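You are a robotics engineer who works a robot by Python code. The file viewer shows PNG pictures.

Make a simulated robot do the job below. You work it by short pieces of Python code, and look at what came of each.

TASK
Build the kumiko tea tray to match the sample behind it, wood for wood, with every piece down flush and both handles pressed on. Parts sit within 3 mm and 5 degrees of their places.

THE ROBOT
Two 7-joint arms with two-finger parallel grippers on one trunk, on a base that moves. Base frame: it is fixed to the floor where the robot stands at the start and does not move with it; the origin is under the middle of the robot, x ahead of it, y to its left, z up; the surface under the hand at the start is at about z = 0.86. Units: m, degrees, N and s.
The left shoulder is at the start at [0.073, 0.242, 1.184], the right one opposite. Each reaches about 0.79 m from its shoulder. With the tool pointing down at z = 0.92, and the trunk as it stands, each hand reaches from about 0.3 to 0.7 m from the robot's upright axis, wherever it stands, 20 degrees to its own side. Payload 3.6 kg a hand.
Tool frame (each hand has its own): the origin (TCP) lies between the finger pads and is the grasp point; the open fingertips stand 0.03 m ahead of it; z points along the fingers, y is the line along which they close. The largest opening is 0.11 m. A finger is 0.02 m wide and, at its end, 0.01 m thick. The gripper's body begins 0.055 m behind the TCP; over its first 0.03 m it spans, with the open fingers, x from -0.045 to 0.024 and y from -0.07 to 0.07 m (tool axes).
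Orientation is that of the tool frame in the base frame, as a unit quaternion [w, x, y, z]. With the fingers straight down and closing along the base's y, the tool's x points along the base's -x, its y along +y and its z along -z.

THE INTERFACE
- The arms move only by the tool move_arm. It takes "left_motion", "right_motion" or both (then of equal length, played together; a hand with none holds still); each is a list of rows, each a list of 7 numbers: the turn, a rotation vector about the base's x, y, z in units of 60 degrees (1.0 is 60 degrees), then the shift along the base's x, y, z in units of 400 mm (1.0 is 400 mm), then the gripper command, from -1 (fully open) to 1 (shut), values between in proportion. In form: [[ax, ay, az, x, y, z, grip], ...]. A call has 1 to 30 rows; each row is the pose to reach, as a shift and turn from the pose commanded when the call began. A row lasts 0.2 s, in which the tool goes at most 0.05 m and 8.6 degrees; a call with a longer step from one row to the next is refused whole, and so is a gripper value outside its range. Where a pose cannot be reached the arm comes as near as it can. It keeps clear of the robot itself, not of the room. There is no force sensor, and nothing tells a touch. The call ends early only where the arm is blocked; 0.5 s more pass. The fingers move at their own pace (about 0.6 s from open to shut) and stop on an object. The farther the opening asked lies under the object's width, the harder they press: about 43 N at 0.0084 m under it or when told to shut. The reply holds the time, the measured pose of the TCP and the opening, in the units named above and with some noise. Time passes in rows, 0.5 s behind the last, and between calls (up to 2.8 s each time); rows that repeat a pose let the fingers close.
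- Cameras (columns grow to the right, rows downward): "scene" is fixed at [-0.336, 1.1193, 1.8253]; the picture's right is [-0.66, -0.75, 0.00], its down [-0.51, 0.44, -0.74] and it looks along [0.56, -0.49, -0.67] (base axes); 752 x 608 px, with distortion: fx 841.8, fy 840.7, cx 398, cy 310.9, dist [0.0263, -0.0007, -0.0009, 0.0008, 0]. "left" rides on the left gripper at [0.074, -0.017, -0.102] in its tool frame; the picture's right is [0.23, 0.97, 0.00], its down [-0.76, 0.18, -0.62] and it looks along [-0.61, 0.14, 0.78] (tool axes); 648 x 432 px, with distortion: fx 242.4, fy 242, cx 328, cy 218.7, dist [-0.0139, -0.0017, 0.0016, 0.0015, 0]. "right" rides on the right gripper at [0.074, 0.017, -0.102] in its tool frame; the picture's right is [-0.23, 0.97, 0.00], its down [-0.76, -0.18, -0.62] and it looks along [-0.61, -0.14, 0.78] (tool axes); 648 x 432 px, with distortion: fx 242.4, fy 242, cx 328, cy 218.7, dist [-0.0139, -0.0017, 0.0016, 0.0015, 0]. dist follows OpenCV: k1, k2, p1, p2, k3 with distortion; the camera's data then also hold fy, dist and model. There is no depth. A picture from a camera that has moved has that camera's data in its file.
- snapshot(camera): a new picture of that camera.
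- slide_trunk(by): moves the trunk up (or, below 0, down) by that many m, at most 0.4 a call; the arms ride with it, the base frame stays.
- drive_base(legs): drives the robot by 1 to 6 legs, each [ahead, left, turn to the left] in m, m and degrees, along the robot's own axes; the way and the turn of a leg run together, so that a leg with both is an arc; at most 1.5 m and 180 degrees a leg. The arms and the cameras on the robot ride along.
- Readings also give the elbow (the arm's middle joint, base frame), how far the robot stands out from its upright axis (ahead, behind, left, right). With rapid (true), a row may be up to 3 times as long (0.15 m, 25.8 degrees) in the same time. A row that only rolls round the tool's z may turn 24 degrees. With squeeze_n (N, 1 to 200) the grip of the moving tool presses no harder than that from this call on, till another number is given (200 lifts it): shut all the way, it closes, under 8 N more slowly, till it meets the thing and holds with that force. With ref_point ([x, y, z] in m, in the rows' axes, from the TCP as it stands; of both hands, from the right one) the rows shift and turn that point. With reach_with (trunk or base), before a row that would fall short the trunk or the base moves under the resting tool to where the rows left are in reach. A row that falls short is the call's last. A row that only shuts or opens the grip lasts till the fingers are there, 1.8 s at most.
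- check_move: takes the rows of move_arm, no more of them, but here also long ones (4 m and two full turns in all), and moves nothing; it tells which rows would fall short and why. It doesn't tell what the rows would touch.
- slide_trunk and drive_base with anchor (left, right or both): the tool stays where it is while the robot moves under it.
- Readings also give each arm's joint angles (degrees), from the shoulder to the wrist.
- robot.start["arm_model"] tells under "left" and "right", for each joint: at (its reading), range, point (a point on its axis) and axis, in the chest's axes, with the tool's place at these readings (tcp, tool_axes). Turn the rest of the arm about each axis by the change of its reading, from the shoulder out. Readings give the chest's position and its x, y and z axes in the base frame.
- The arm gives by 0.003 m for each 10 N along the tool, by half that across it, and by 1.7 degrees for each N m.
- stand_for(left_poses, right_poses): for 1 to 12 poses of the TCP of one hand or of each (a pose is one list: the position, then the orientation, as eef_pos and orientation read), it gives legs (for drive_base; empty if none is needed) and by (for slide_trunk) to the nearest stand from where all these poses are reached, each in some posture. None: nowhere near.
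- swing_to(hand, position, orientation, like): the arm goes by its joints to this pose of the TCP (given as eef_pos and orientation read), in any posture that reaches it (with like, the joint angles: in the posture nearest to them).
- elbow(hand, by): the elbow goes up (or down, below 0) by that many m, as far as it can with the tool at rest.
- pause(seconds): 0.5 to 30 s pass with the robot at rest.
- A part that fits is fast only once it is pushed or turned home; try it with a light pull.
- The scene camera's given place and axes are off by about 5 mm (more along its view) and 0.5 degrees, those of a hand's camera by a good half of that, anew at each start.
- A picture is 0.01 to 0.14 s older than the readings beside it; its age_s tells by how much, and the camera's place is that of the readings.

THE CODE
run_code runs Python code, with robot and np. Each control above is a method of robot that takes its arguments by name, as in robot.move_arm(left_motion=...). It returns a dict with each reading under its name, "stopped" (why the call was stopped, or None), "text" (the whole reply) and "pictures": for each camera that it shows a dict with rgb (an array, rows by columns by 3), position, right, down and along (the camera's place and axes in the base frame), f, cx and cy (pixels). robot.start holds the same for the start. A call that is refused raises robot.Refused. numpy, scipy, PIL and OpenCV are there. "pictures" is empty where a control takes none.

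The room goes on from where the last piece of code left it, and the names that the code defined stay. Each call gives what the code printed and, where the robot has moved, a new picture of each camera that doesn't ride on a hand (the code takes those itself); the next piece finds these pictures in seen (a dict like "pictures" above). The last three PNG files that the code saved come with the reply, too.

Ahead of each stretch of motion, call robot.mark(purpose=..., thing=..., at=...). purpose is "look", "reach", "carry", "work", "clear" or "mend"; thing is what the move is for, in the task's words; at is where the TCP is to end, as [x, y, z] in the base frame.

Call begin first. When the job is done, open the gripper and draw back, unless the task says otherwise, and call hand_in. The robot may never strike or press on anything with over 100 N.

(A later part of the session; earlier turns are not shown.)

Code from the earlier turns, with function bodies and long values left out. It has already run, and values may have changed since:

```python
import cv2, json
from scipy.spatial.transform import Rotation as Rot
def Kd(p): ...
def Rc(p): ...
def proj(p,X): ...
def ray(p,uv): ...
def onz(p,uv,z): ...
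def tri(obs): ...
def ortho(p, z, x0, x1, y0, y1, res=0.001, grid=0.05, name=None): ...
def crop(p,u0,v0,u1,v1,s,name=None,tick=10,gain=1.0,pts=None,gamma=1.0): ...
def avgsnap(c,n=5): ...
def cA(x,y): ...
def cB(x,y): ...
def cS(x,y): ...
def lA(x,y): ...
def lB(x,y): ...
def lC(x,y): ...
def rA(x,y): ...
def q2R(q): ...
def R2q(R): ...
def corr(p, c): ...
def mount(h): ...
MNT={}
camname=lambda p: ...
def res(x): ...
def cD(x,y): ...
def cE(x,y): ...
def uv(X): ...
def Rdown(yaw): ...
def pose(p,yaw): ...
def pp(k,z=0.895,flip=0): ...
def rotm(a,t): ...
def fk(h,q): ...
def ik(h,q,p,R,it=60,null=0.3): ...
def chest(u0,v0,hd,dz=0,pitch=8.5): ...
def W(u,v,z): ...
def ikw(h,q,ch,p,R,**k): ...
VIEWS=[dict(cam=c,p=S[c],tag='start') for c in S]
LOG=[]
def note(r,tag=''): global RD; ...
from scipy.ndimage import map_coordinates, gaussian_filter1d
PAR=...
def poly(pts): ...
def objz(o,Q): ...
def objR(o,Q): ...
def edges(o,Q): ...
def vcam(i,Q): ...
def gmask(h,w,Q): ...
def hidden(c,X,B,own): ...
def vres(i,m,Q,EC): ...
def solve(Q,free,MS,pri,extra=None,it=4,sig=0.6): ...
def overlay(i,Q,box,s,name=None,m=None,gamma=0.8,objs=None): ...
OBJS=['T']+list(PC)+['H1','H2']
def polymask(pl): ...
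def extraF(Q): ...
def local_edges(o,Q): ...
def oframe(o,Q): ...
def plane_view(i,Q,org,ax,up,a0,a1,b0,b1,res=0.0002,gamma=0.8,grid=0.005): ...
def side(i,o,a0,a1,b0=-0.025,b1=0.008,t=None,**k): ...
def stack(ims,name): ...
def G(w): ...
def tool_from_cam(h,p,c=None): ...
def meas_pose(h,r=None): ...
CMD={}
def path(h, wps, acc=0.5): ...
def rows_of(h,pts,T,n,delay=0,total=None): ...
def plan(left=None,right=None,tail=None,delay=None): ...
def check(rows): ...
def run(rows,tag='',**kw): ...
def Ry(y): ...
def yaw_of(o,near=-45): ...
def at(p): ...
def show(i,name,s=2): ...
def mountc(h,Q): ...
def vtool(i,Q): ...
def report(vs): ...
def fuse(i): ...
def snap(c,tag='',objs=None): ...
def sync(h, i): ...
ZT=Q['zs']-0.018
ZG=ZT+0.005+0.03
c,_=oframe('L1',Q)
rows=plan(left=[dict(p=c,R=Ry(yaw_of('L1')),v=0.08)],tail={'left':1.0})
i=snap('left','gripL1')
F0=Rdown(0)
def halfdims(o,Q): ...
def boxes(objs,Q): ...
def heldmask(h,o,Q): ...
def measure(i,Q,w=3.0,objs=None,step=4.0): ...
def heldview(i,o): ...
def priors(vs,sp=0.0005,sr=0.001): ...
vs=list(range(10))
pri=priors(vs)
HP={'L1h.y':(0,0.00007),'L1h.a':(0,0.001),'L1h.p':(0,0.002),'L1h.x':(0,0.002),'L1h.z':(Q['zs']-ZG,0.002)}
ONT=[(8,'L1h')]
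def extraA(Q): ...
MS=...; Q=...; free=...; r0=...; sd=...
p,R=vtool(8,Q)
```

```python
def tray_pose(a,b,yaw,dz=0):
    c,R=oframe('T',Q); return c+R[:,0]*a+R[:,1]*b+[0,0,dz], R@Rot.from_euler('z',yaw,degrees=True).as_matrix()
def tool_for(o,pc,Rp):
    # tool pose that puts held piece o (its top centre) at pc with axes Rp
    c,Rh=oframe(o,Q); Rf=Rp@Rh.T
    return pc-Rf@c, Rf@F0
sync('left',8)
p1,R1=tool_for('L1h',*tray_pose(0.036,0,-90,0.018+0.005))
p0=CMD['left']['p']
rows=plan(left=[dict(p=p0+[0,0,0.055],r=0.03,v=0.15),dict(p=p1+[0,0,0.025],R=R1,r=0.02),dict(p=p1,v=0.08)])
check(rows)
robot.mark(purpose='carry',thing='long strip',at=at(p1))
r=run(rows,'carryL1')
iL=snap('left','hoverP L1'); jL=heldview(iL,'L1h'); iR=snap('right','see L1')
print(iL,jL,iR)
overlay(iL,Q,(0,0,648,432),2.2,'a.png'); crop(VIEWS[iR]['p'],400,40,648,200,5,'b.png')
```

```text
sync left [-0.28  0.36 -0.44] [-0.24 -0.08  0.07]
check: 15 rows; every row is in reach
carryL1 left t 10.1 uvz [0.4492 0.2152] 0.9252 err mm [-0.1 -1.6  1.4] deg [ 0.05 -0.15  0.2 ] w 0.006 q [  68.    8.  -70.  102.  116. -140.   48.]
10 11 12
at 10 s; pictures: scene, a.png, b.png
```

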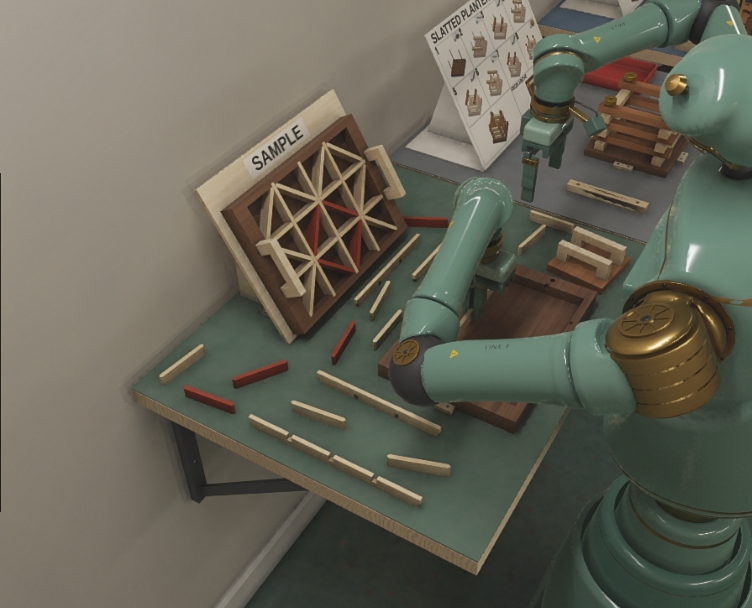

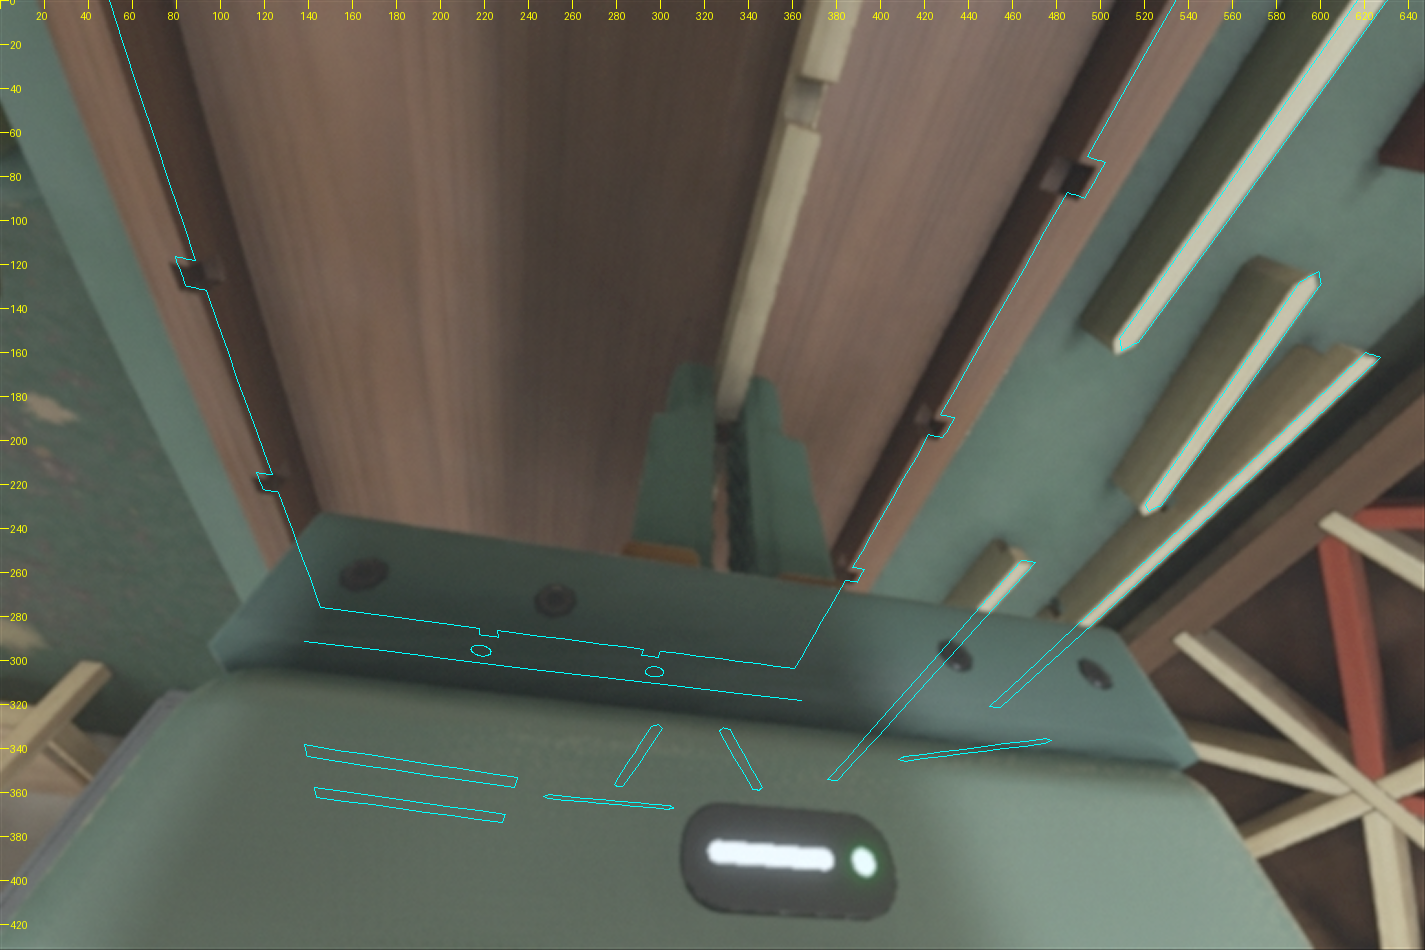

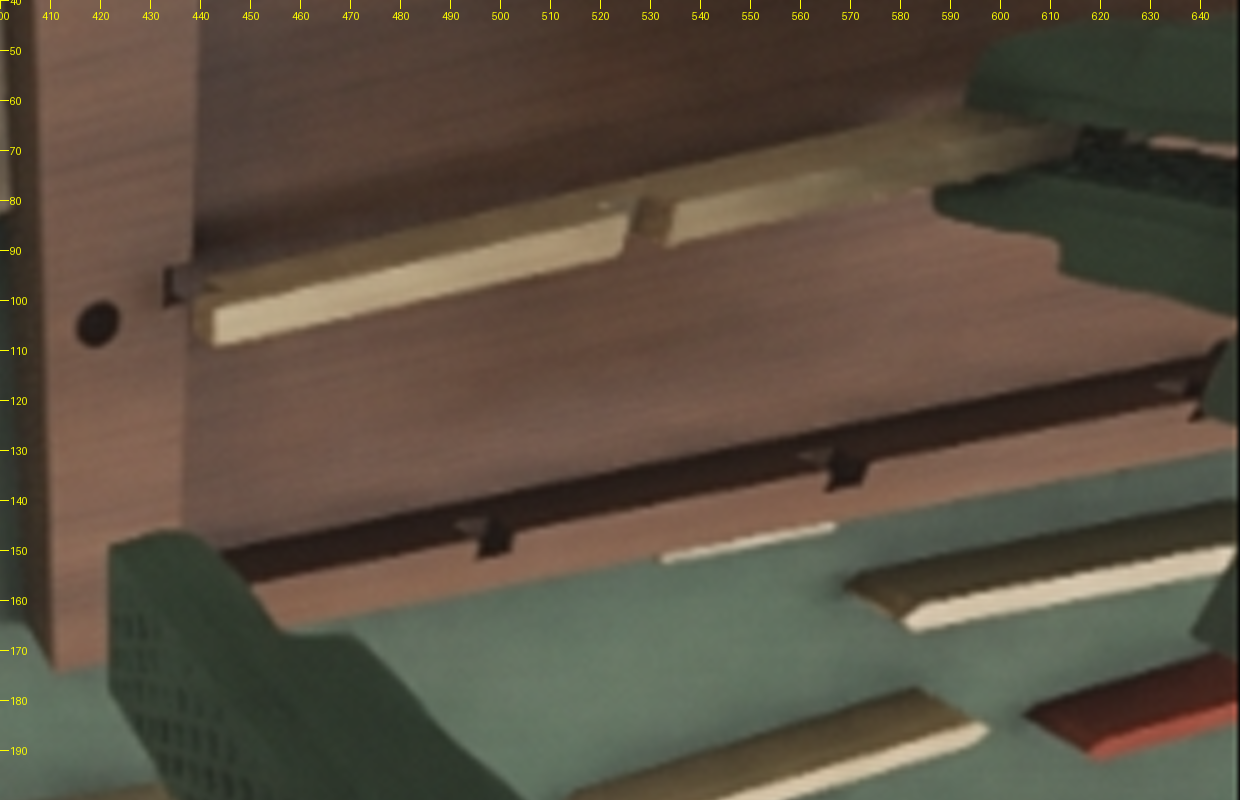

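```python
def put(o,c,R,Q):
    Q[o+'.x'],Q[o+'.y'],Q[o+'.z']=c; Q[o+'.a']=np.arctan2(R[1,0],R[0,0]); Q[o+'.p']=-np.arcsin(R[2,0])
def held_world(i,o,Q):
    p,R=vtool(i,Q); Rf=R@F0; c,Rh=oframe(o,Q); return p+Rf@c,Rf@Rh
def rel_tray(c,R):
    t,Rt=oframe('T',Q); e=Rot.from_matrix(Rt.T@R).as_euler('ZYX',degrees=True); return np.round(Rt.T@(c-t)*1000,2),np.round(e,2)
VIEWS[12]['skip']=('We','C3','C2'); VIEWS[12]['mask']=polymask([[(436,85),(590,40),(648,30),(648,130),(585,90),(440,113)]])[:432,:648]
vs=list(range(13)); pri=priors(vs); pri.update(HP)
for w in(4,2.5,1.5):
    for i in(10,11,12): MS[i]=measure(i,Q,w)
    free=list(PAR)+[k for k in pri if k not in PAR]
    Q,sd,r0=solve(Q,free,MS,pri,extraA,it=2)
print({i:(len(r),round(float(np.median(np.abs(r))),2)) for i,r in r0.items()})
print({k:round(float(Q[k]),5) for k in free if '.' not in k or k[0]=='T' or k[:3]=='L1h'})
for c_ in('scene','left','right'): print(c_,mountc(c_,Q))
report([6,7,8,10,12])
cw,Rw=held_world(10,'L1h',Q); print('strip rel tray',rel_tray(cw,Rw))
put('L1w',cw,Rw,Q); VIEWS[12]['objs']=OBJS+['L1w']
overlay(10,Q,(40,0,640,290),2.4,'a.png',MS[10]); overlay(12,Q,(400,50,600,170),7,'b.png')
```

```text
{0: (791, 0.06), 1: (1055, 0.07), 2: (521, 0.06), 3: (528, 0.08), 4: (992, 0.08), 5: (595, 0.06), 6: (702, 0.1), 7: (551, 0.06), 8: (569, 0.14), 9: (69, 0.11), 10: (529, 0.12), 11: (69, 0.2), 12: (448, 0.06)}
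{'T.x': 0.32195, 'T.y': 0.33751, 'T.a': 0.32881, 'T.z': 0.88568, 'iu': 0.10444, 'iv': 0.14062, 'ou': 0.11717, 'ov': 0.16821, 'sw': 0.00384, 'sd': 0.00496, 'pt': 0.07189, 'hu': 0.03992, 'hv': 0.15792, 'hr': 0.00443, 'zs': 0.87769, 'th': 0.00328, 'Ll': 0.14446, 'Lc': 0.10869, 'Ld': 0.04536, 'nw': 0.004, 'zh': 0.90943, 'Lh': 0.04973, 'Hw': 0.00668, 'bleftT': 0.25901, 'bleftP': 0.34795, 'brightT': 0.11881, 'brightP': 0.2051, 'bsceneT': 0.04717, 'bsceneP': 0.12337, 'L1h.y': 4e-05, 'L1h.a': -0.00038, 'L1h.p': 7e-05, 'L1h.x': -0.00037, 'L1h.z': -0.0154}
scene [-0.0015 -0.0016  0.0074 -0.0003  0.0042 -0.0059]
left [-0.0008 -0.0009 -0.0001 -0.002   0.0046  0.0055]
right [-0.0015 -0.     -0.0013  0.0011  0.0005 -0.0019]
6 left hoverL1 | cam [ 0.6  1.4 -1.5] [-0.01 -0.02 -0.08] | tcp [ 0.5 -0.2 -0.7] [0.03 0.13 0.1 ] | cmd [-0.5  1.8 -0.2] [-0.16 -0.13  0.02]
7 right park | cam [ 0.8  1.8 -0.5] [0.08 0.01 0.05] | tcp [ 0.  -0.3 -0.1] [-0.08 -0.04 -0.07] | cmd [-0.3  1.4 -0.7] [ 0.05 -0.13 -0.13]
8 left gripL1 | cam [-0.4  0.8  1.1] [-0.03 -0.02 -0.03] | tcp [0.4 0.3 0.4] [ 0.02 -0.07  0.03] | cmd [ 0.4 -0.1  0.2] [ 0.23  0.08 -0.06]
10 left hoverP L1 | cam [-1.3 -0.6  1.1] [ 0.01 -0.04 -0.05] | tcp [-0.7 -1.2  0.3] [-0.   -0.02  0.09] | cmd [-0.5  0.4 -1.1] [-0.05  0.13 -0.11]
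12 right see L1 | cam [ 0.8  1.7 -0.4] [0.08 0.01 0.05] | tcp [ 0.  -0.4 -0.1] [-0.1  -0.04 -0.08] | cmd [ 0.1 -0.2 -0.1] [-0.04 -0.01 -0.01]
strip rel tray (array([37.16, -0.09, 23.82]), array([-89.89,  -0.01,   0.14]))
at 10 s; pictures: a.png, b.png
```

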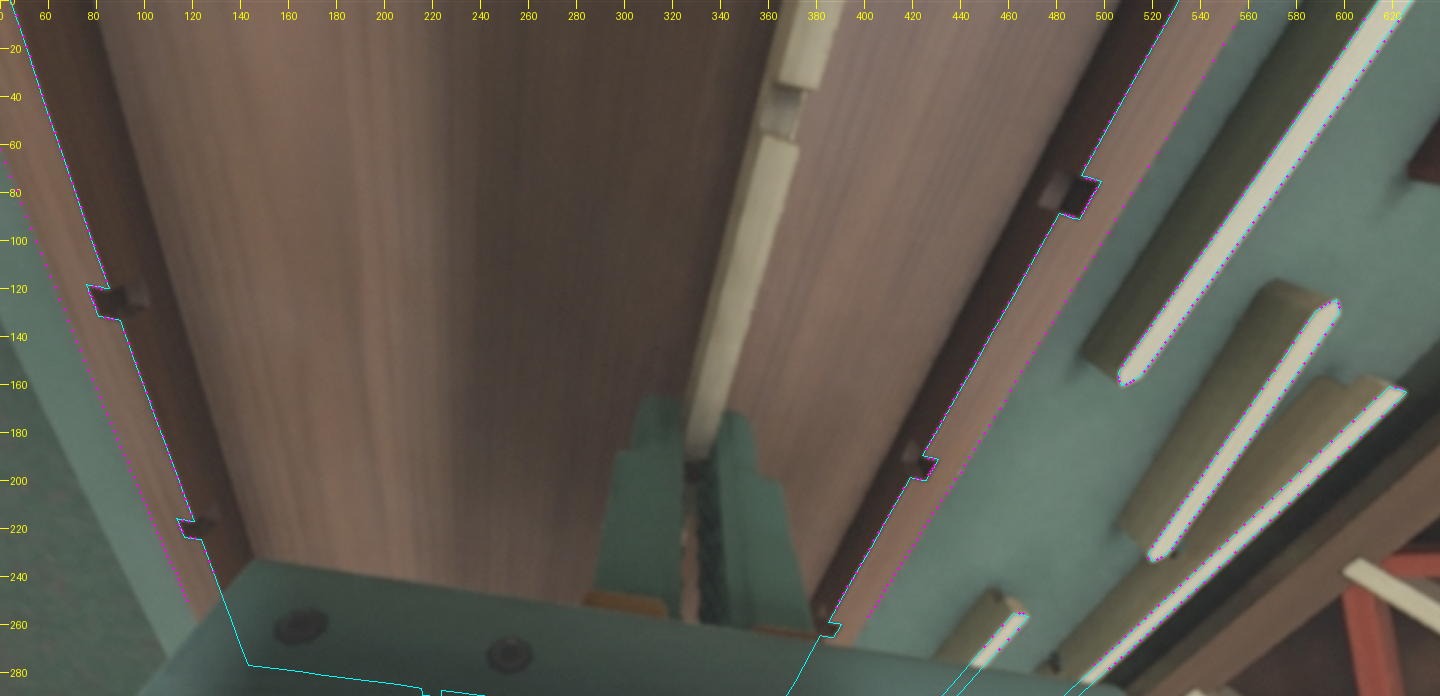

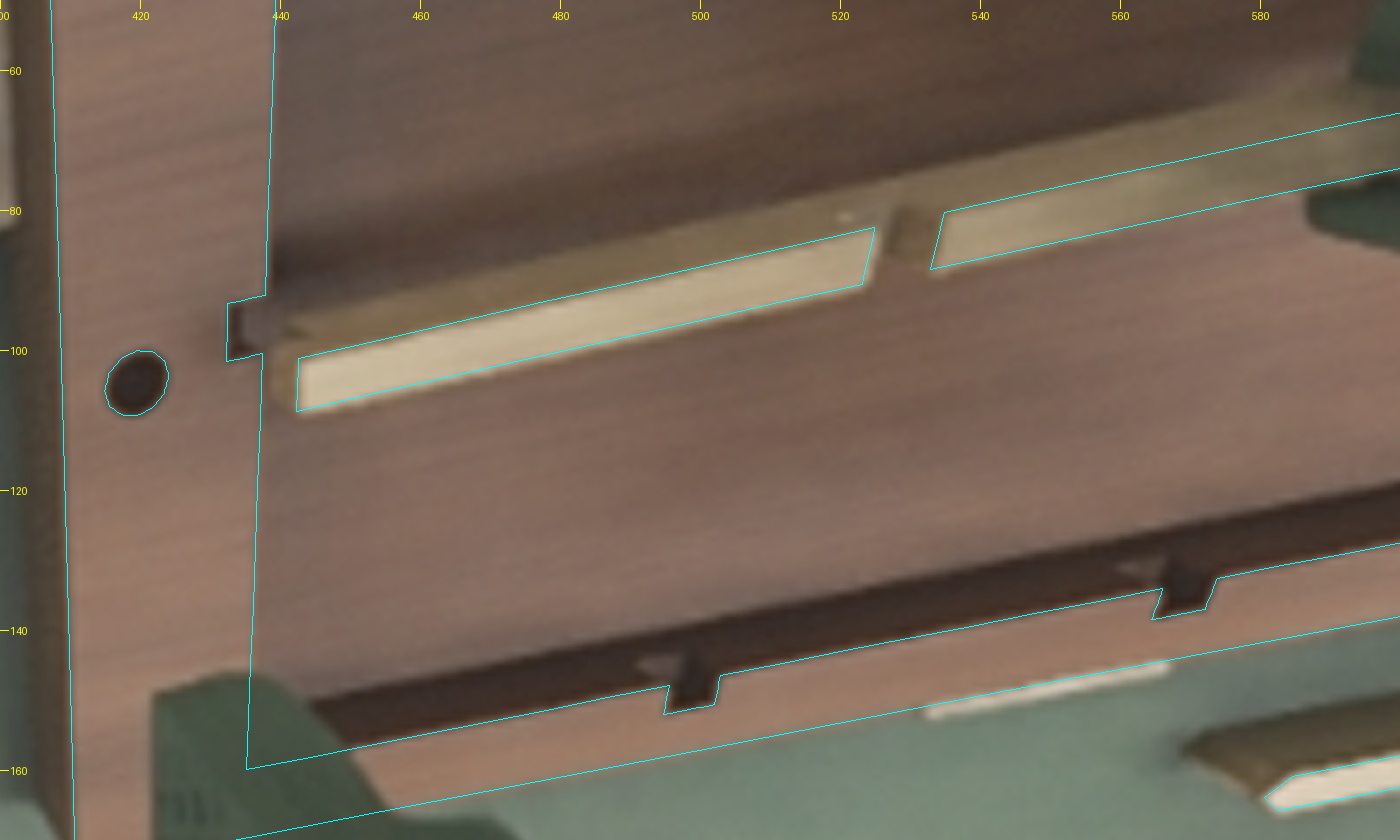

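```python
def localize(i,ws=(4,2.5,1.5),hp=None,verbose=True):
    # pose of view i (and of the piece it holds) with everything else fixed
    global Q
    v=VIEWS[i]; ids=[i]+[j for j,u in enumerate(VIEWS) if u.get('pseudo')==i]
    pri={f'v{i}.{j}':(0,0.001 if j<3 else 0.0012) for j in range(6)}; pri.update(hp or {})
    for w in ws:
        for j in ids: MS[j]=measure(j,Q,w)
        Q,sd,r0=solve(Q,list(pri),{j:MS[j] for j in ids},pri,it=3)
    if verbose: print('loc',{j:(len(r),round(float(np.median(np.abs(r))),2) if len(r) else None) for j,r in r0.items()},'dv',np.round([Q[f'v{i}.{j}']*1000 for j in range(6)],1),'sd',np.round([sd[f'v{i}.{j}']*1000 for j in range(6)],2),{k:round(float(Q[k])*1000,2) for k in (hp or {})})
sync('left',10)
PT=0.0719
pa,Ra=tool_for('L1h',*tray_pose(PT/2,0,-90,0.018+0.003))
pb,Rb=tool_for('L1h',*tray_pose(PT/2,0,-90,-0.0015))
rows=plan(left=[dict(p=pa,R=Ra,v=0.012,r=0.001),dict(p=pb,v=0.025)]); print(len(rows['left']))
robot.mark(purpose='work',thing='long strip',at=at(pb))
r=run(rows,'insertL1')
iL=snap('left','in L1'); jL=heldview(iL,'L1h'); iR=snap('right','see L1')
localize(iL,hp={'L1h.x':(Q['L1h.x'],0.001),'L1h.z':(Q['L1h.z'],0.001),'L1h.p':(0,0.003)})
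cw,Rw=held_world(iL,'L1h',Q); print('strip rel tray',rel_tray(cw,Rw))
put('L1w',cw,Rw,Q); VIEWS[iR]['objs']=OBJS+['L1w']
for j in range(6): Q[f'v{iR}.{j}']=Q[f'v12.{j}']
overlay(iL,Q,(40,0,640,290),2.4,'a.png',MS[iL]); overlay(iR,Q,(400,50,600,170),7,'b.png')
```

```text
sync left [ 0.55 -0.45  1.08] [ 0.05 -0.13  0.11]
6
insertL1 left t 11.8 uvz [0.4485 0.2176] 0.9014 err mm [-0.9  1.1  1.8] deg [-0.86 -0.22 -0.15] w 0.006 q [  64.    9.  -69.  102.  110. -138.   44.]
loc {13: (488, 0.12), 14: (69, 0.08)} dv [ 0.7 -0.1  0.1 -0.9  0.6 -0.2] sd [0.09 0.09 0.05 0.5  0.35 0.37] {'L1h.x': -0.06, 'L1h.z': -14.82, 'L1h.p': 0.2}
strip rel tray (array([35.83,  0.28,  0.83]), array([-90.23,  -0.83,  -0.01]))
at 12 s; pictures: scene, a.png, b.png
```

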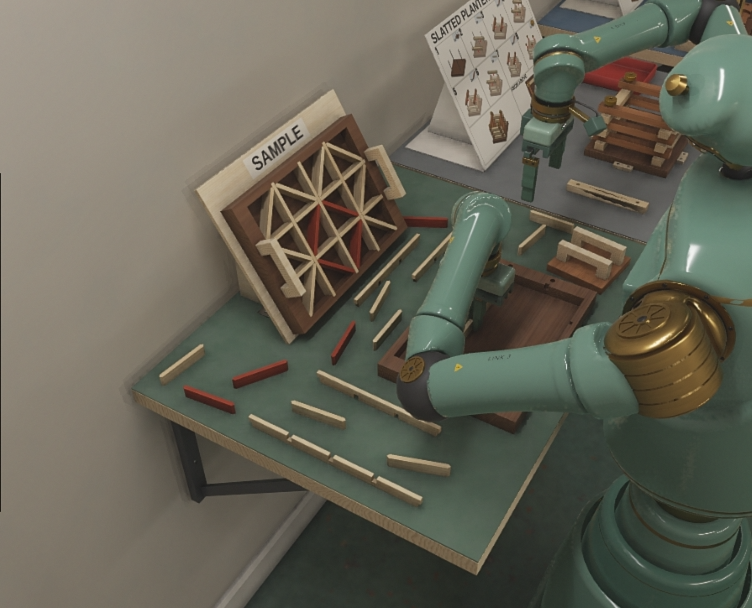

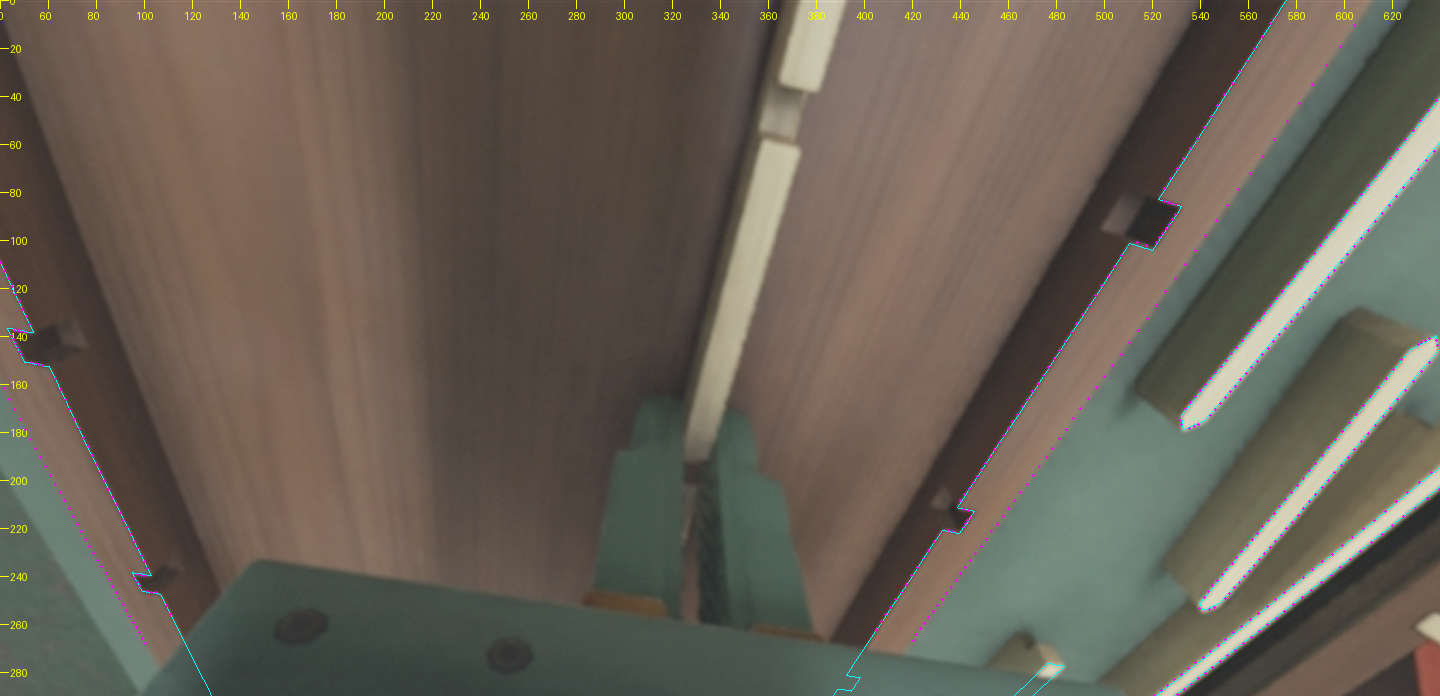

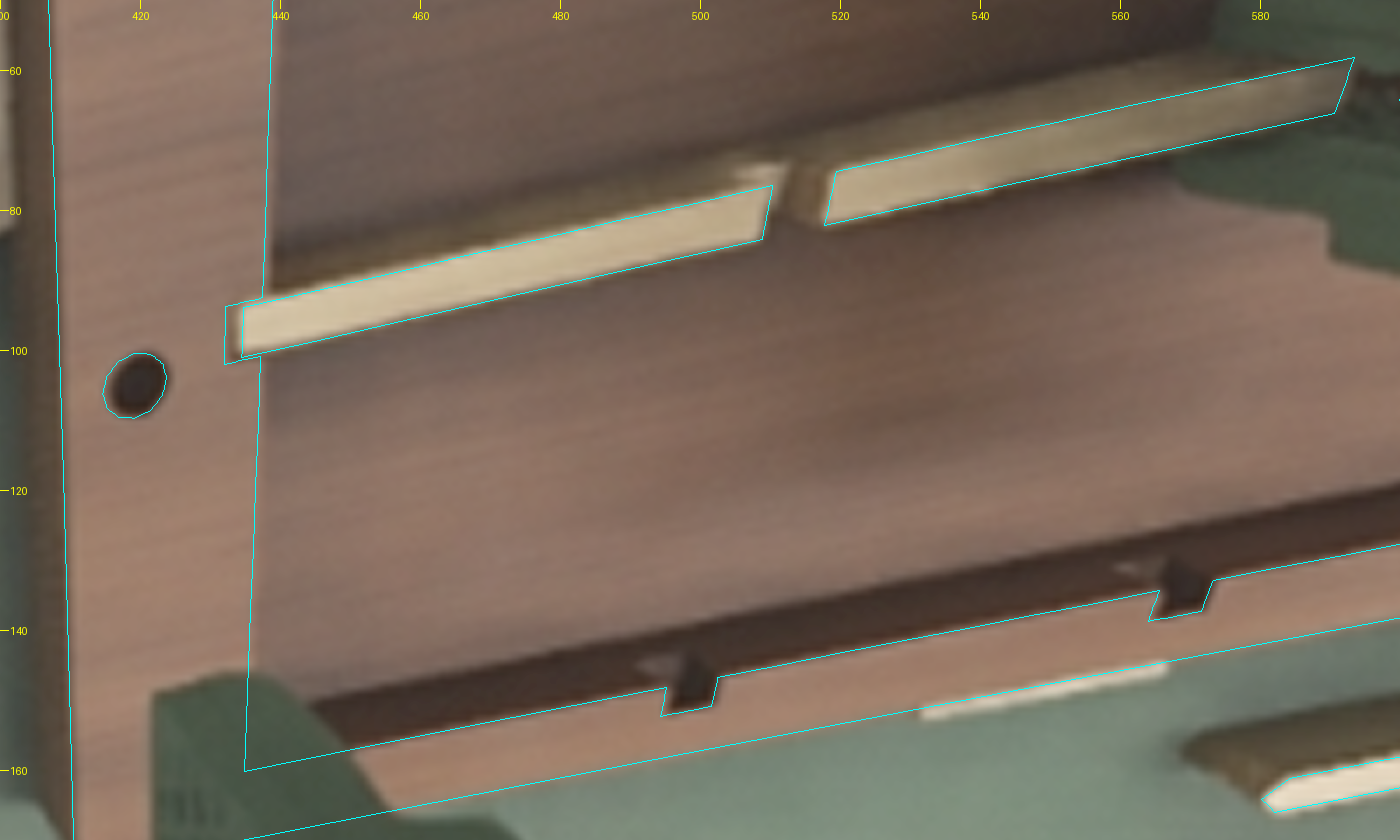

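```python
pb2=pb-[0,0,0.0045]
rows=plan(left=[dict(p=pb2,v=0.015)]); print(len(rows['left']))
robot.mark(purpose='work',thing='long strip',at=at(pb2))
r=run(rows,'pressL1')
iL=snap('left','in L1'); jL=heldview(iL,'L1h'); iR=snap('right','see L1')
localize(iL,hp={'L1h.x':(Q['L1h.x'],0.001),'L1h.z':(Q['L1h.z'],0.001),'L1h.p':(0,0.003)})
cw,Rw=held_world(iL,'L1h',Q); print('strip rel tray',rel_tray(cw,Rw))
put('L1w',cw,Rw,Q); VIEWS[iR]['objs']=OBJS+['L1w']
for j in range(6): Q[f'v{iR}.{j}']=Q[f'v12.{j}']
stack([crop(VIEWS[i]['p'],420,70,540,110,11,tick=10) for i in(15,iR)],'b.png')
stack([crop(VIEWS[i]['p'],300,0,420,70,9,tick=10) for i in(10,13,iL)],'a.png')
```

```text
2
pressL1 left t 12.5 uvz [0.4482 0.2164] 0.8995 err mm [-0.8 -0.1  4.4] deg [-0.68 -0.36 -0.31] w 0.006 q [  64.    9.  -70.  102.  110. -138.   43.]
loc {16: (484, 0.11), 17: (69, 0.1)} dv [ 1.  -0.2 -0.3 -0.4  1.4 -0.8] sd [0.09 0.09 0.05 0.51 0.35 0.37] {'L1h.x': -0.16, 'L1h.z': -15.18, 'L1h.p': -0.48}
strip rel tray (array([36.02,  0.27, -0.89]), array([-90.28,  -0.76,   0.07]))
at 13 s; pictures: scene, b.png, a.png
```

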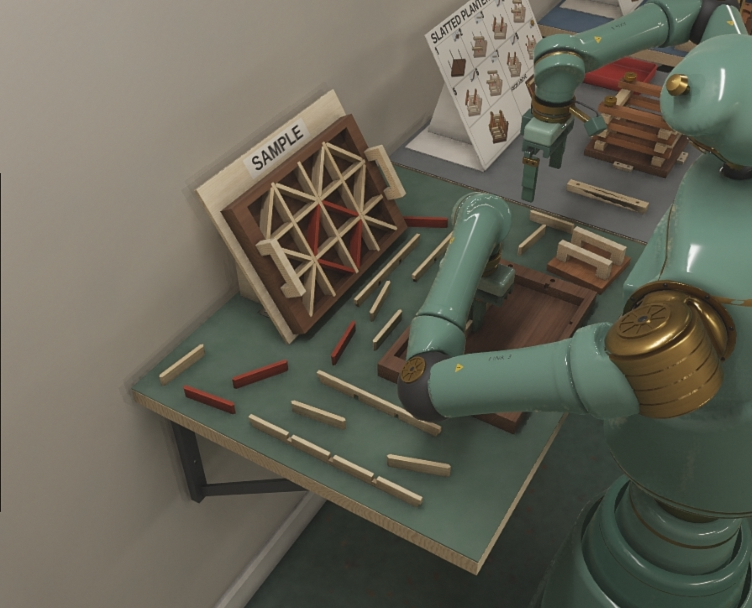

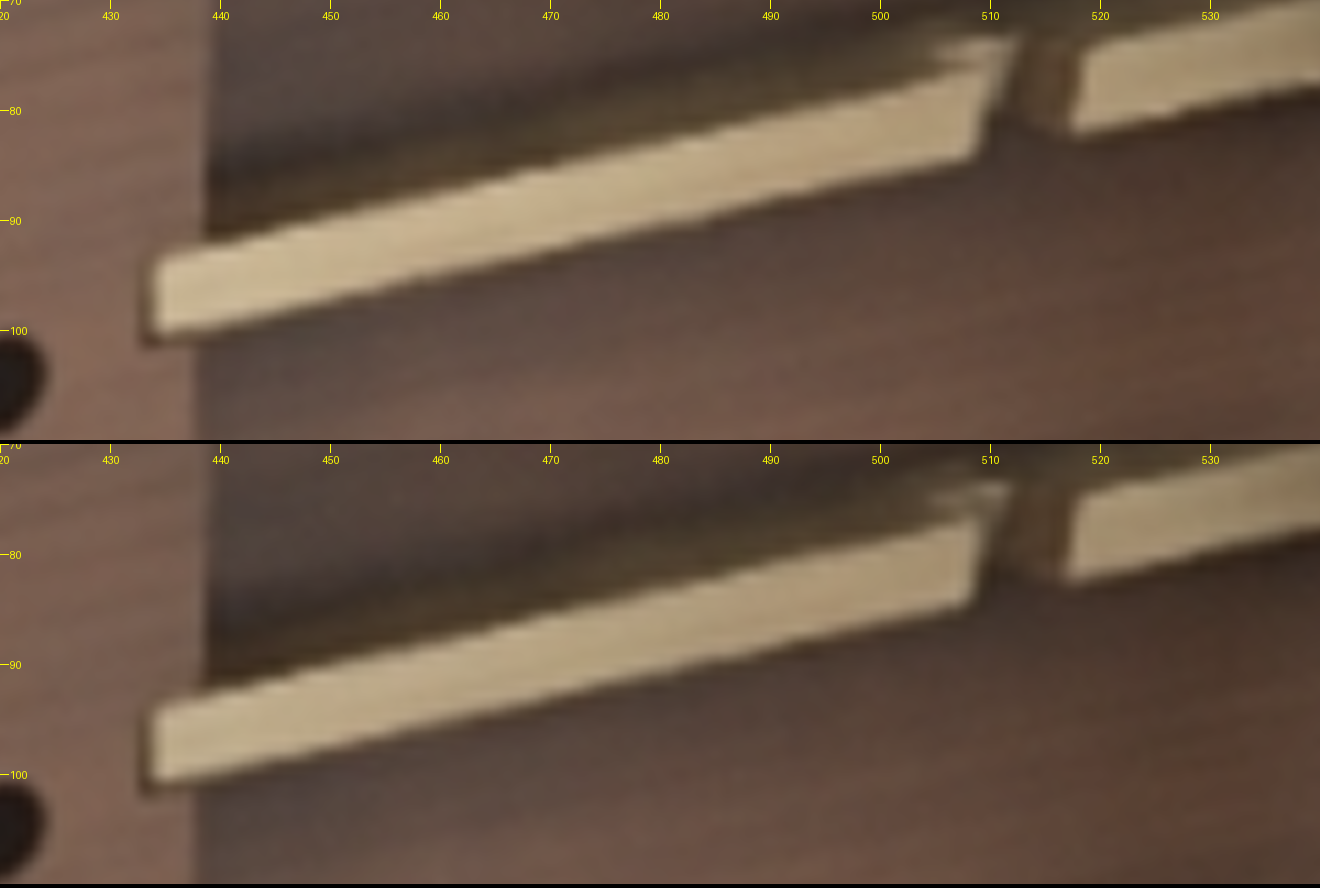

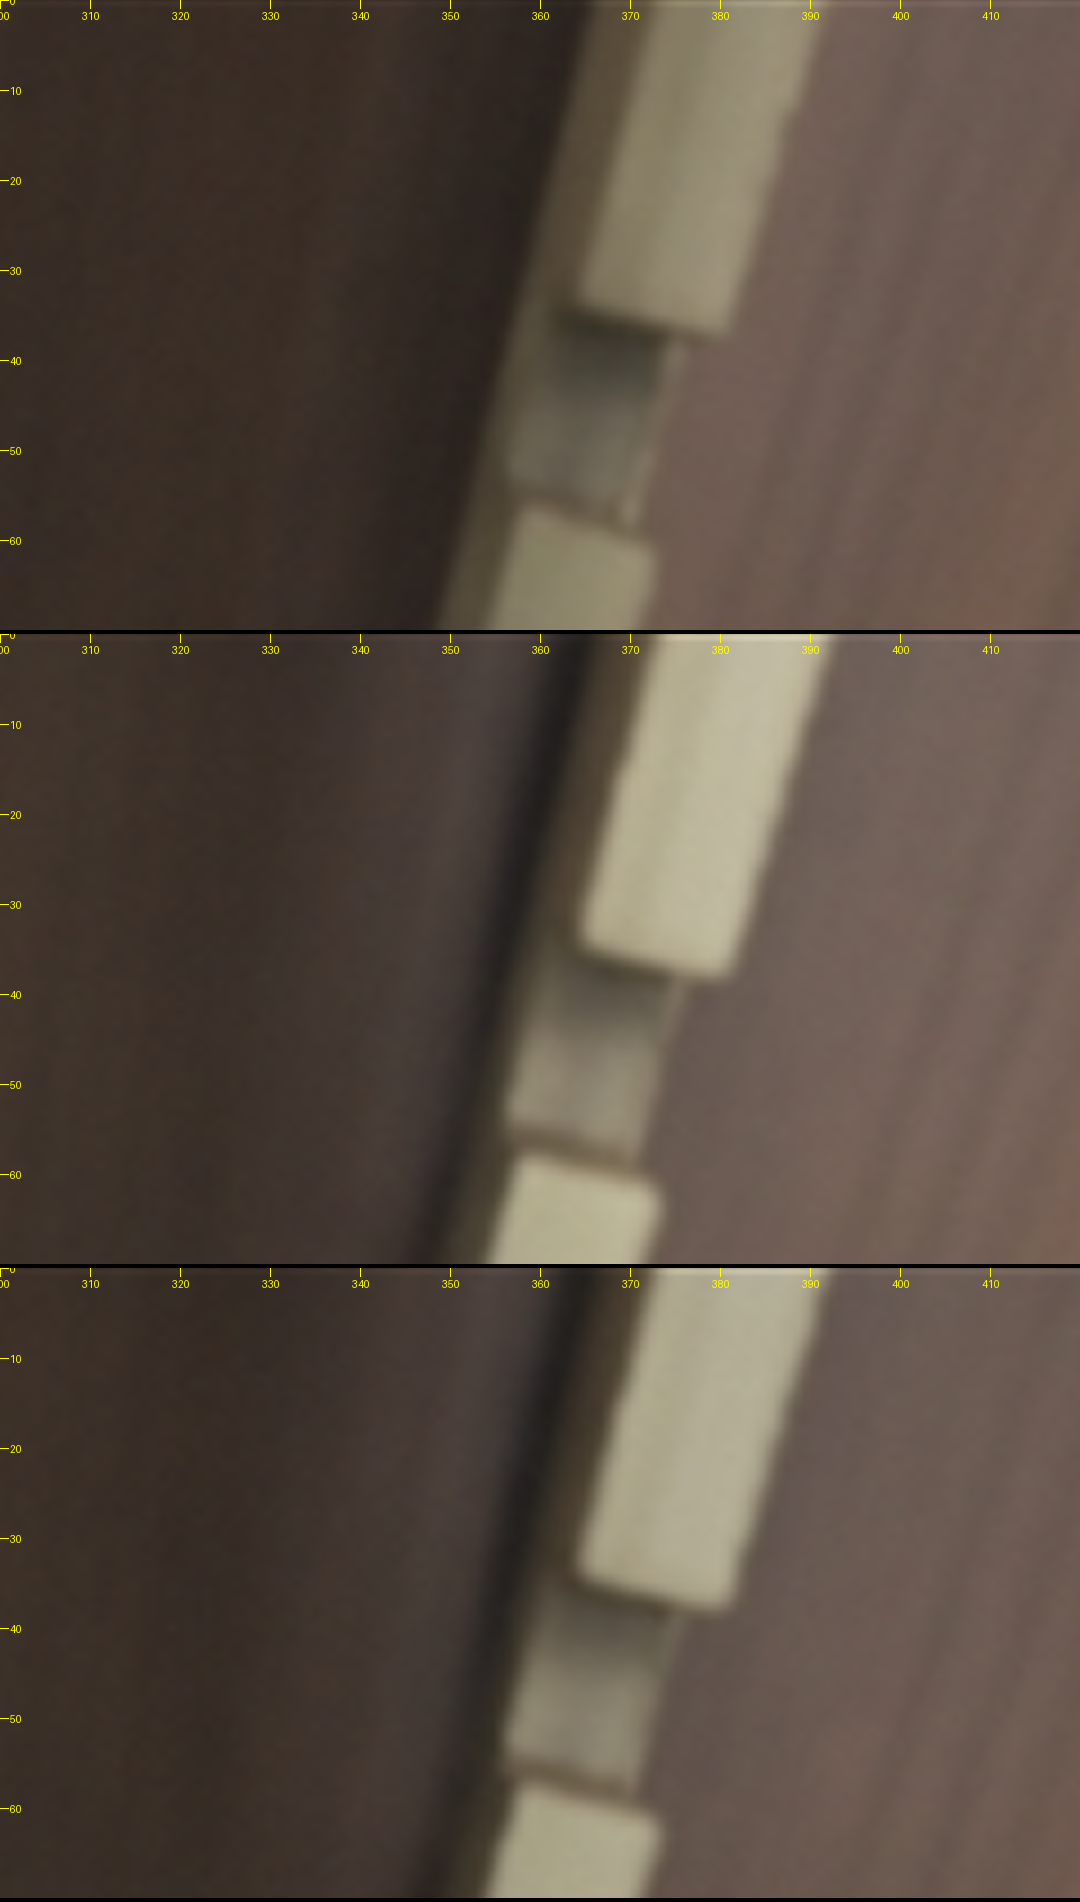

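```python
print(iL,iR)
def fitpiece(o,ids,init,ws=(2.5,1.5,1.5),keys='xyazp',pz=None,loc=True):
    global Q
    if init is not None: put(o,*init,Q)
    pri={f'{o}.{k}':(Q[f'{o}.{k}'],0.05) for k in keys}; pri.update(pz or {})
    if loc:
        for i in ids:
            if VIEWS[i]['cam']!='scene': pri.update({f'v{i}.{j}':(0,0.001 if j<3 else 0.0012) for j in range(6)})
    sv={i:(VIEWS[i]['objs'],VIEWS[i].pop('held',None)) for i in ids}
    for i in ids: VIEWS[i]['objs']=[k for k in VIEWS[i]['objs'] if k[:2]!=o[:2]]+[o]
    for w in ws:
        M={i:measure(i,Q,w) for i in ids}
        Q,sd,r0=solve(Q,list(pri),M,pri,it=3)
    for i in ids: VIEWS[i]['objs'],VIEWS[i]['held']=sv[i]
    print(o,ids,rel_tray(*oframe(o,Q)),'sd',{k:round(float(sd[f'{o}.{k}'])*1000,2) for k in keys},[(len(M[i].get(o,[[]])[0]),round(float(np.median(np.abs(r0[i]))),2)) for i in ids])
    return M
for a,b in((10,12),(13,15),(16,18)):
    VIEWS[b]['skip']=('We','C3','C2'); VIEWS[b]['mask']=polymask([[(565,20),(648,20),(648,140),(565,100)]])[:432,:648]
    M=fitpiece('L1w',[a,b],held_world(a,'L1h',Q))
VIEWS[18]['objs']=OBJS+['L1w']; overlay(18,Q,(400,50,600,170),7,'b.png',M[18])
```

```text
16 18
L1w [10, 12] (array([37.31, -0.07, 23.5 ]), array([-89.93,  -0.78,   0.  ])) sd {'x': 0.1, 'y': 0.11, 'a': 1.66, 'z': 0.56, 'p': 7.08} [(73, 0.12), (65, 0.07)]
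L1w [13, 15] (array([35.96,  0.3 ,  0.17]), array([-90.09,  -0.01,   0.  ])) sd {'x': 0.1, 'y': 0.1, 'a': 1.69, 'z': 0.53, 'p': 7.59} [(69, 0.11), (70, 0.09)]
L1w [16, 18] (array([36.63,  1.94, -2.11]), array([-89.89,   0.87,   0.  ])) sd {'x': 0.58, 'y': 2.0, 'a': 10.97, 'z': 1.68, 'p': 36.76} [(0, 0.11), (63, 0.08)]
at 13 s; pictures: b.png
```

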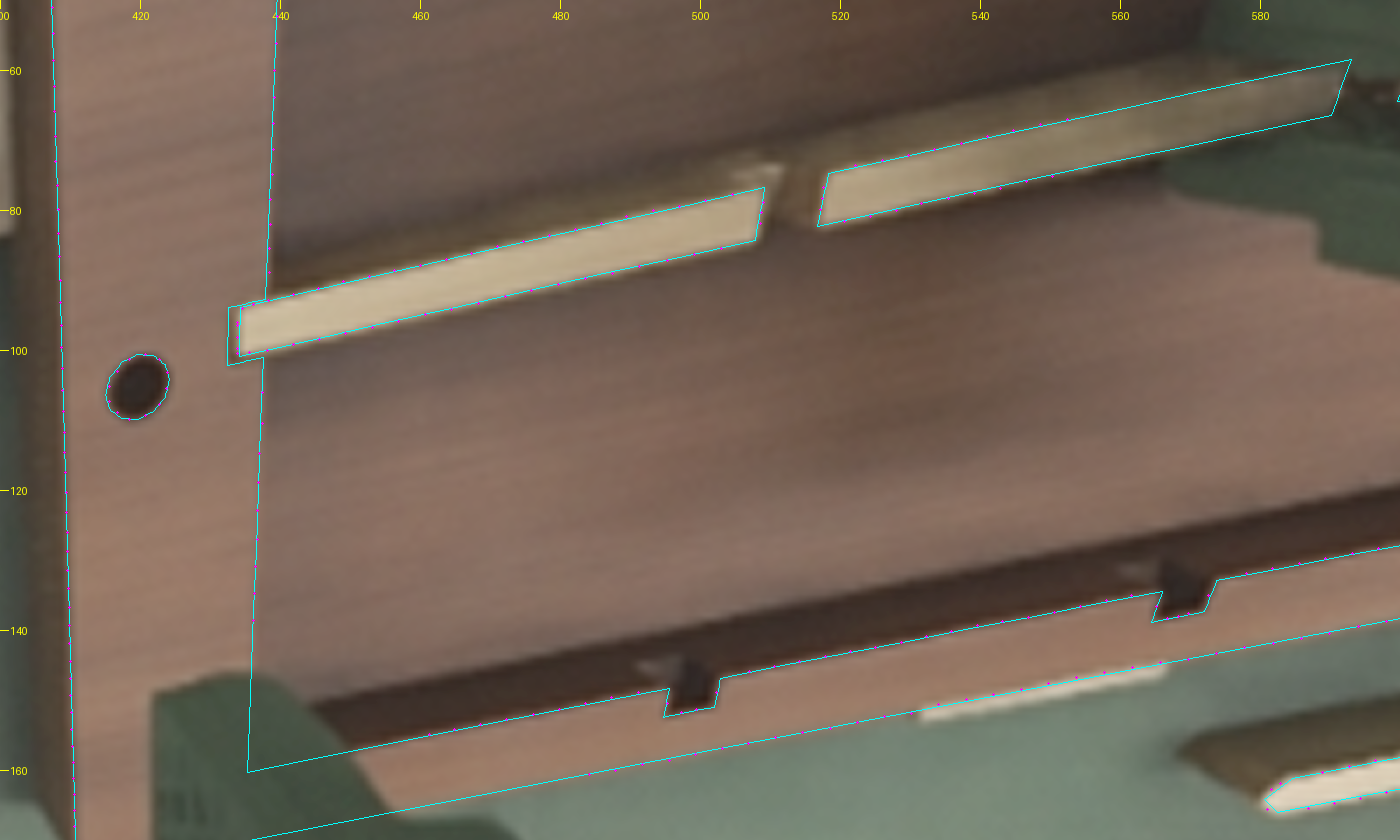

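```python
def hidden(c,X,B,own):
    h=np.zeros(len(X),bool)
    for o,cen,R,hs in B:
        if o==own or (o=='Tb' and (own=='T' or (len(own)>2 and own[-1] in 'pw'))): continue
        a=(c-cen)@R; d=(X-c)@R; d[np.abs(d)<1e-9]=1e-9
        t1=(-hs-a)/d; t2=(hs-a)/d; tn=np.minimum(t1,t2).max(1); tf=np.maximum(t1,t2).min(1)
        h|=(tn<tf)&(tn<0.99)&(tf>0)
    return h
M=fitpiece('L1w',[16,18],tray_pose(PT/2,0,-90,0))
report([10,13,16])
```

```text
L1w [16, 18] (array([36.12,  0.28, -1.04]), array([-90.16,  -0.45,   0.  ])) sd {'x': 0.1, 'y': 0.1, 'a': 1.65, 'z': 0.54, 'p': 7.33} [(69, 0.11), (68, 0.09)]
10 left hoverP L1 | cam [-1.3 -0.6  1.1] [ 0.02 -0.04 -0.05] | tcp [-0.7 -1.2  0.3] [ 0.01 -0.03  0.09] | cmd [-0.6  0.4 -1.1] [-0.03  0.13 -0.1 ]
13 left in L1 | cam [-0.9 -1.7  0.2] [ 0.09  0.05 -0.09] | tcp [-0.6  0.4  0.1] [-0.07  0.04  0.08] | cmd [ 0.4 -0.7 -1.7] [0.8  0.26 0.23]
16 left in L1 | cam [-1.1 -1.2  0.4] [ 0.01  0.09 -0.12] | tcp [-0.7 -0.7 -0.5] [-0.   -0.06 -0.03] | cmd [ 0.2 -0.7 -4.9] [0.68 0.3  0.28]
at 13 s; pictures: none, as the robot has not moved
```

```python
ZC=0.955
def grasp_pose(o,yaw=None,near=-45,dz=0.0):
    c,_=oframe(o,Q); c[2]=Q['zs']+0.0165+dz
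    return c,Ry(yaw_of(o,near) if yaw is None else yaw)
def release(h,up,w=0.022,tag='release'):
    # ease the press, then open; returns rows to put ahead of a path
    r1=np.array([0,0,0,0,0,up/0.4,CMD[h]['g']]); r2=r1.copy(); r2[6]=G(w); return np.array([r1,r2])
def after(h,pre,wps,other=None,tailg=None,delay=0):
    # rows: pre, then a path through wps (planned from where pre ends)
    sv=dict(CMD[h]); CMD[h]=dict(p=sv['p']+pre[-1,3:6]*0.4,R=sv['R'],g=pre[-1,6])
    try: rows=plan(**{h:wps},**(other or {}),tail=({h:tailg} if tailg is not None else None),delay=delay or None)
    finally: CMD[h]=sv
    rows[h][:,3:6]+=pre[-1,3:6]; rows[h]=np.vstack([pre,rows[h]])
    for k in rows:
        if k!=h: rows[k]=np.vstack([np.tile(np.r_[np.zeros(6),CMD[k]['g']],(len(pre),1)),rows[k]])
    return rows
def to_pick(h,pg,Rg,w=0.022,zc=ZC):
    p0=CMD[h]['p']
    return [dict(p=np.r_[p0[:2],zc],v=0.16,r=0.03),dict(p=np.r_[pg[:2],zc],R=Rg,g=G(w),r=0.03),dict(p=pg,v=0.1)]
put('L1p',*tray_pose(PT/2,0.0002,-90,0),Q); OBJS.append('L1p')
pg,Rg=grasp_pose('L2'); print(pg,yaw_of('L2'))
rel=release('left',0.005)
robot.mark(purpose='clear',thing='long strip',at=at(np.r_[CMD['left']['p'][:2],ZC]))
rows=after('left',rel,to_pick('left',pg,Rg),tailg=1.0); check(rows)
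def run_split(rows,k,tag,mark2,**kw):
    # the first k rows, then (under a new mark) the others
    a={h:v[:k] for h,v in rows.items()}; r=run(a,tag+'/1',**kw)
    if r['stopped']: return r
    b={}
    for h,v in rows.items():
        b[h]=v[k:].copy(); b[h][:,3:6]-=v[k-1,3:6]
        b[h][:,:3]=(Rot.from_rotvec(v[k:,:3]*60,degrees=True)*Rot.from_rotvec(v[k-1,:3]*60,degrees=True).inv()).as_rotvec(degrees=True)/60
    robot.mark(**mark2); return run(b,tag+'/2',**kw)
r=run_split(rows,2,'toL2',dict(purpose='reach',thing='long strip',at=at(pg)))
def gripped(h,o):
    if o in OBJS: OBJS.remove(o)
    oh=o+'h'; i=snap(h,'grip'+o); Q.update({oh+'.x':0.,oh+'.y':0.,oh+'.a':0.,oh+'.z':objz(o,Q)-RD[h+'_eef_pos'][2],oh+'.p':0.}); j=heldview(i,oh)
    localize(i,ws=(6,3,1.5),hp={oh+'.x':(0,0.003),oh+'.y':(0,0.0003),oh+'.a':(0,0.005)})
    Q[oh+'.z']=objz(o,Q)-vtool(i,Q)[0][2]
    localize(i,ws=(1.5,),hp={oh+'.x':(0,0.003),oh+'.y':(0,0.0003),oh+'.a':(0,0.005)})
    print('in hand z',Q[oh+'.z']); return i,j
i,j=gripped('left','L2')
overlay(j,Q,(280,0,420,220),5,'a.png',MS[j]); overlay(i,Q,(0,0,648,432),2,'b.png',MS[i])
```

```text
[0.288  0.6945 0.8942] 0.0036478711342340375
check: 19 rows; every row is in reach
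toL2/1 left t 13.3 uvz [0.4494 0.2179] 0.9004 err mm [-0.2  1.7  0.3] deg [ 0.07  0.09 -0.06] w 0.0223 q [  64.    8.  -69.  101.  111. -140.   44.]
toL2/2 left t 17.3 uvz [0.4961 0.5682] 0.8943 err mm [-0.3  2.8  0.1] deg [-0.02  0.11  0.05] w 0.0063 q [  59.   62.  -58.  108.  108. -111.   77.]
loc {19: (166, 0.22), 20: (71, 0.12)} dv [-0.8 -1.  -0.6  0.8 -1.1  1.3] sd [0.13 0.18 0.18 0.83 0.96 0.7 ] {'L2h.x': 0.32, 'L2h.y': 0.05, 'L2h.a': 0.12}
loc {19: (166, 0.21), 20: (72, 0.1)} dv [-0.8 -1.  -0.6  0.8 -1.1  1.3] sd [0.13 0.18 0.18 0.83 0.96 0.7 ] {'L2h.x': 0.31, 'L2h.y': -0.01, 'L2h.a': 0.23}
in hand z -0.016170687886279067
at 17 s; pictures: scene, a.png, b.png
```

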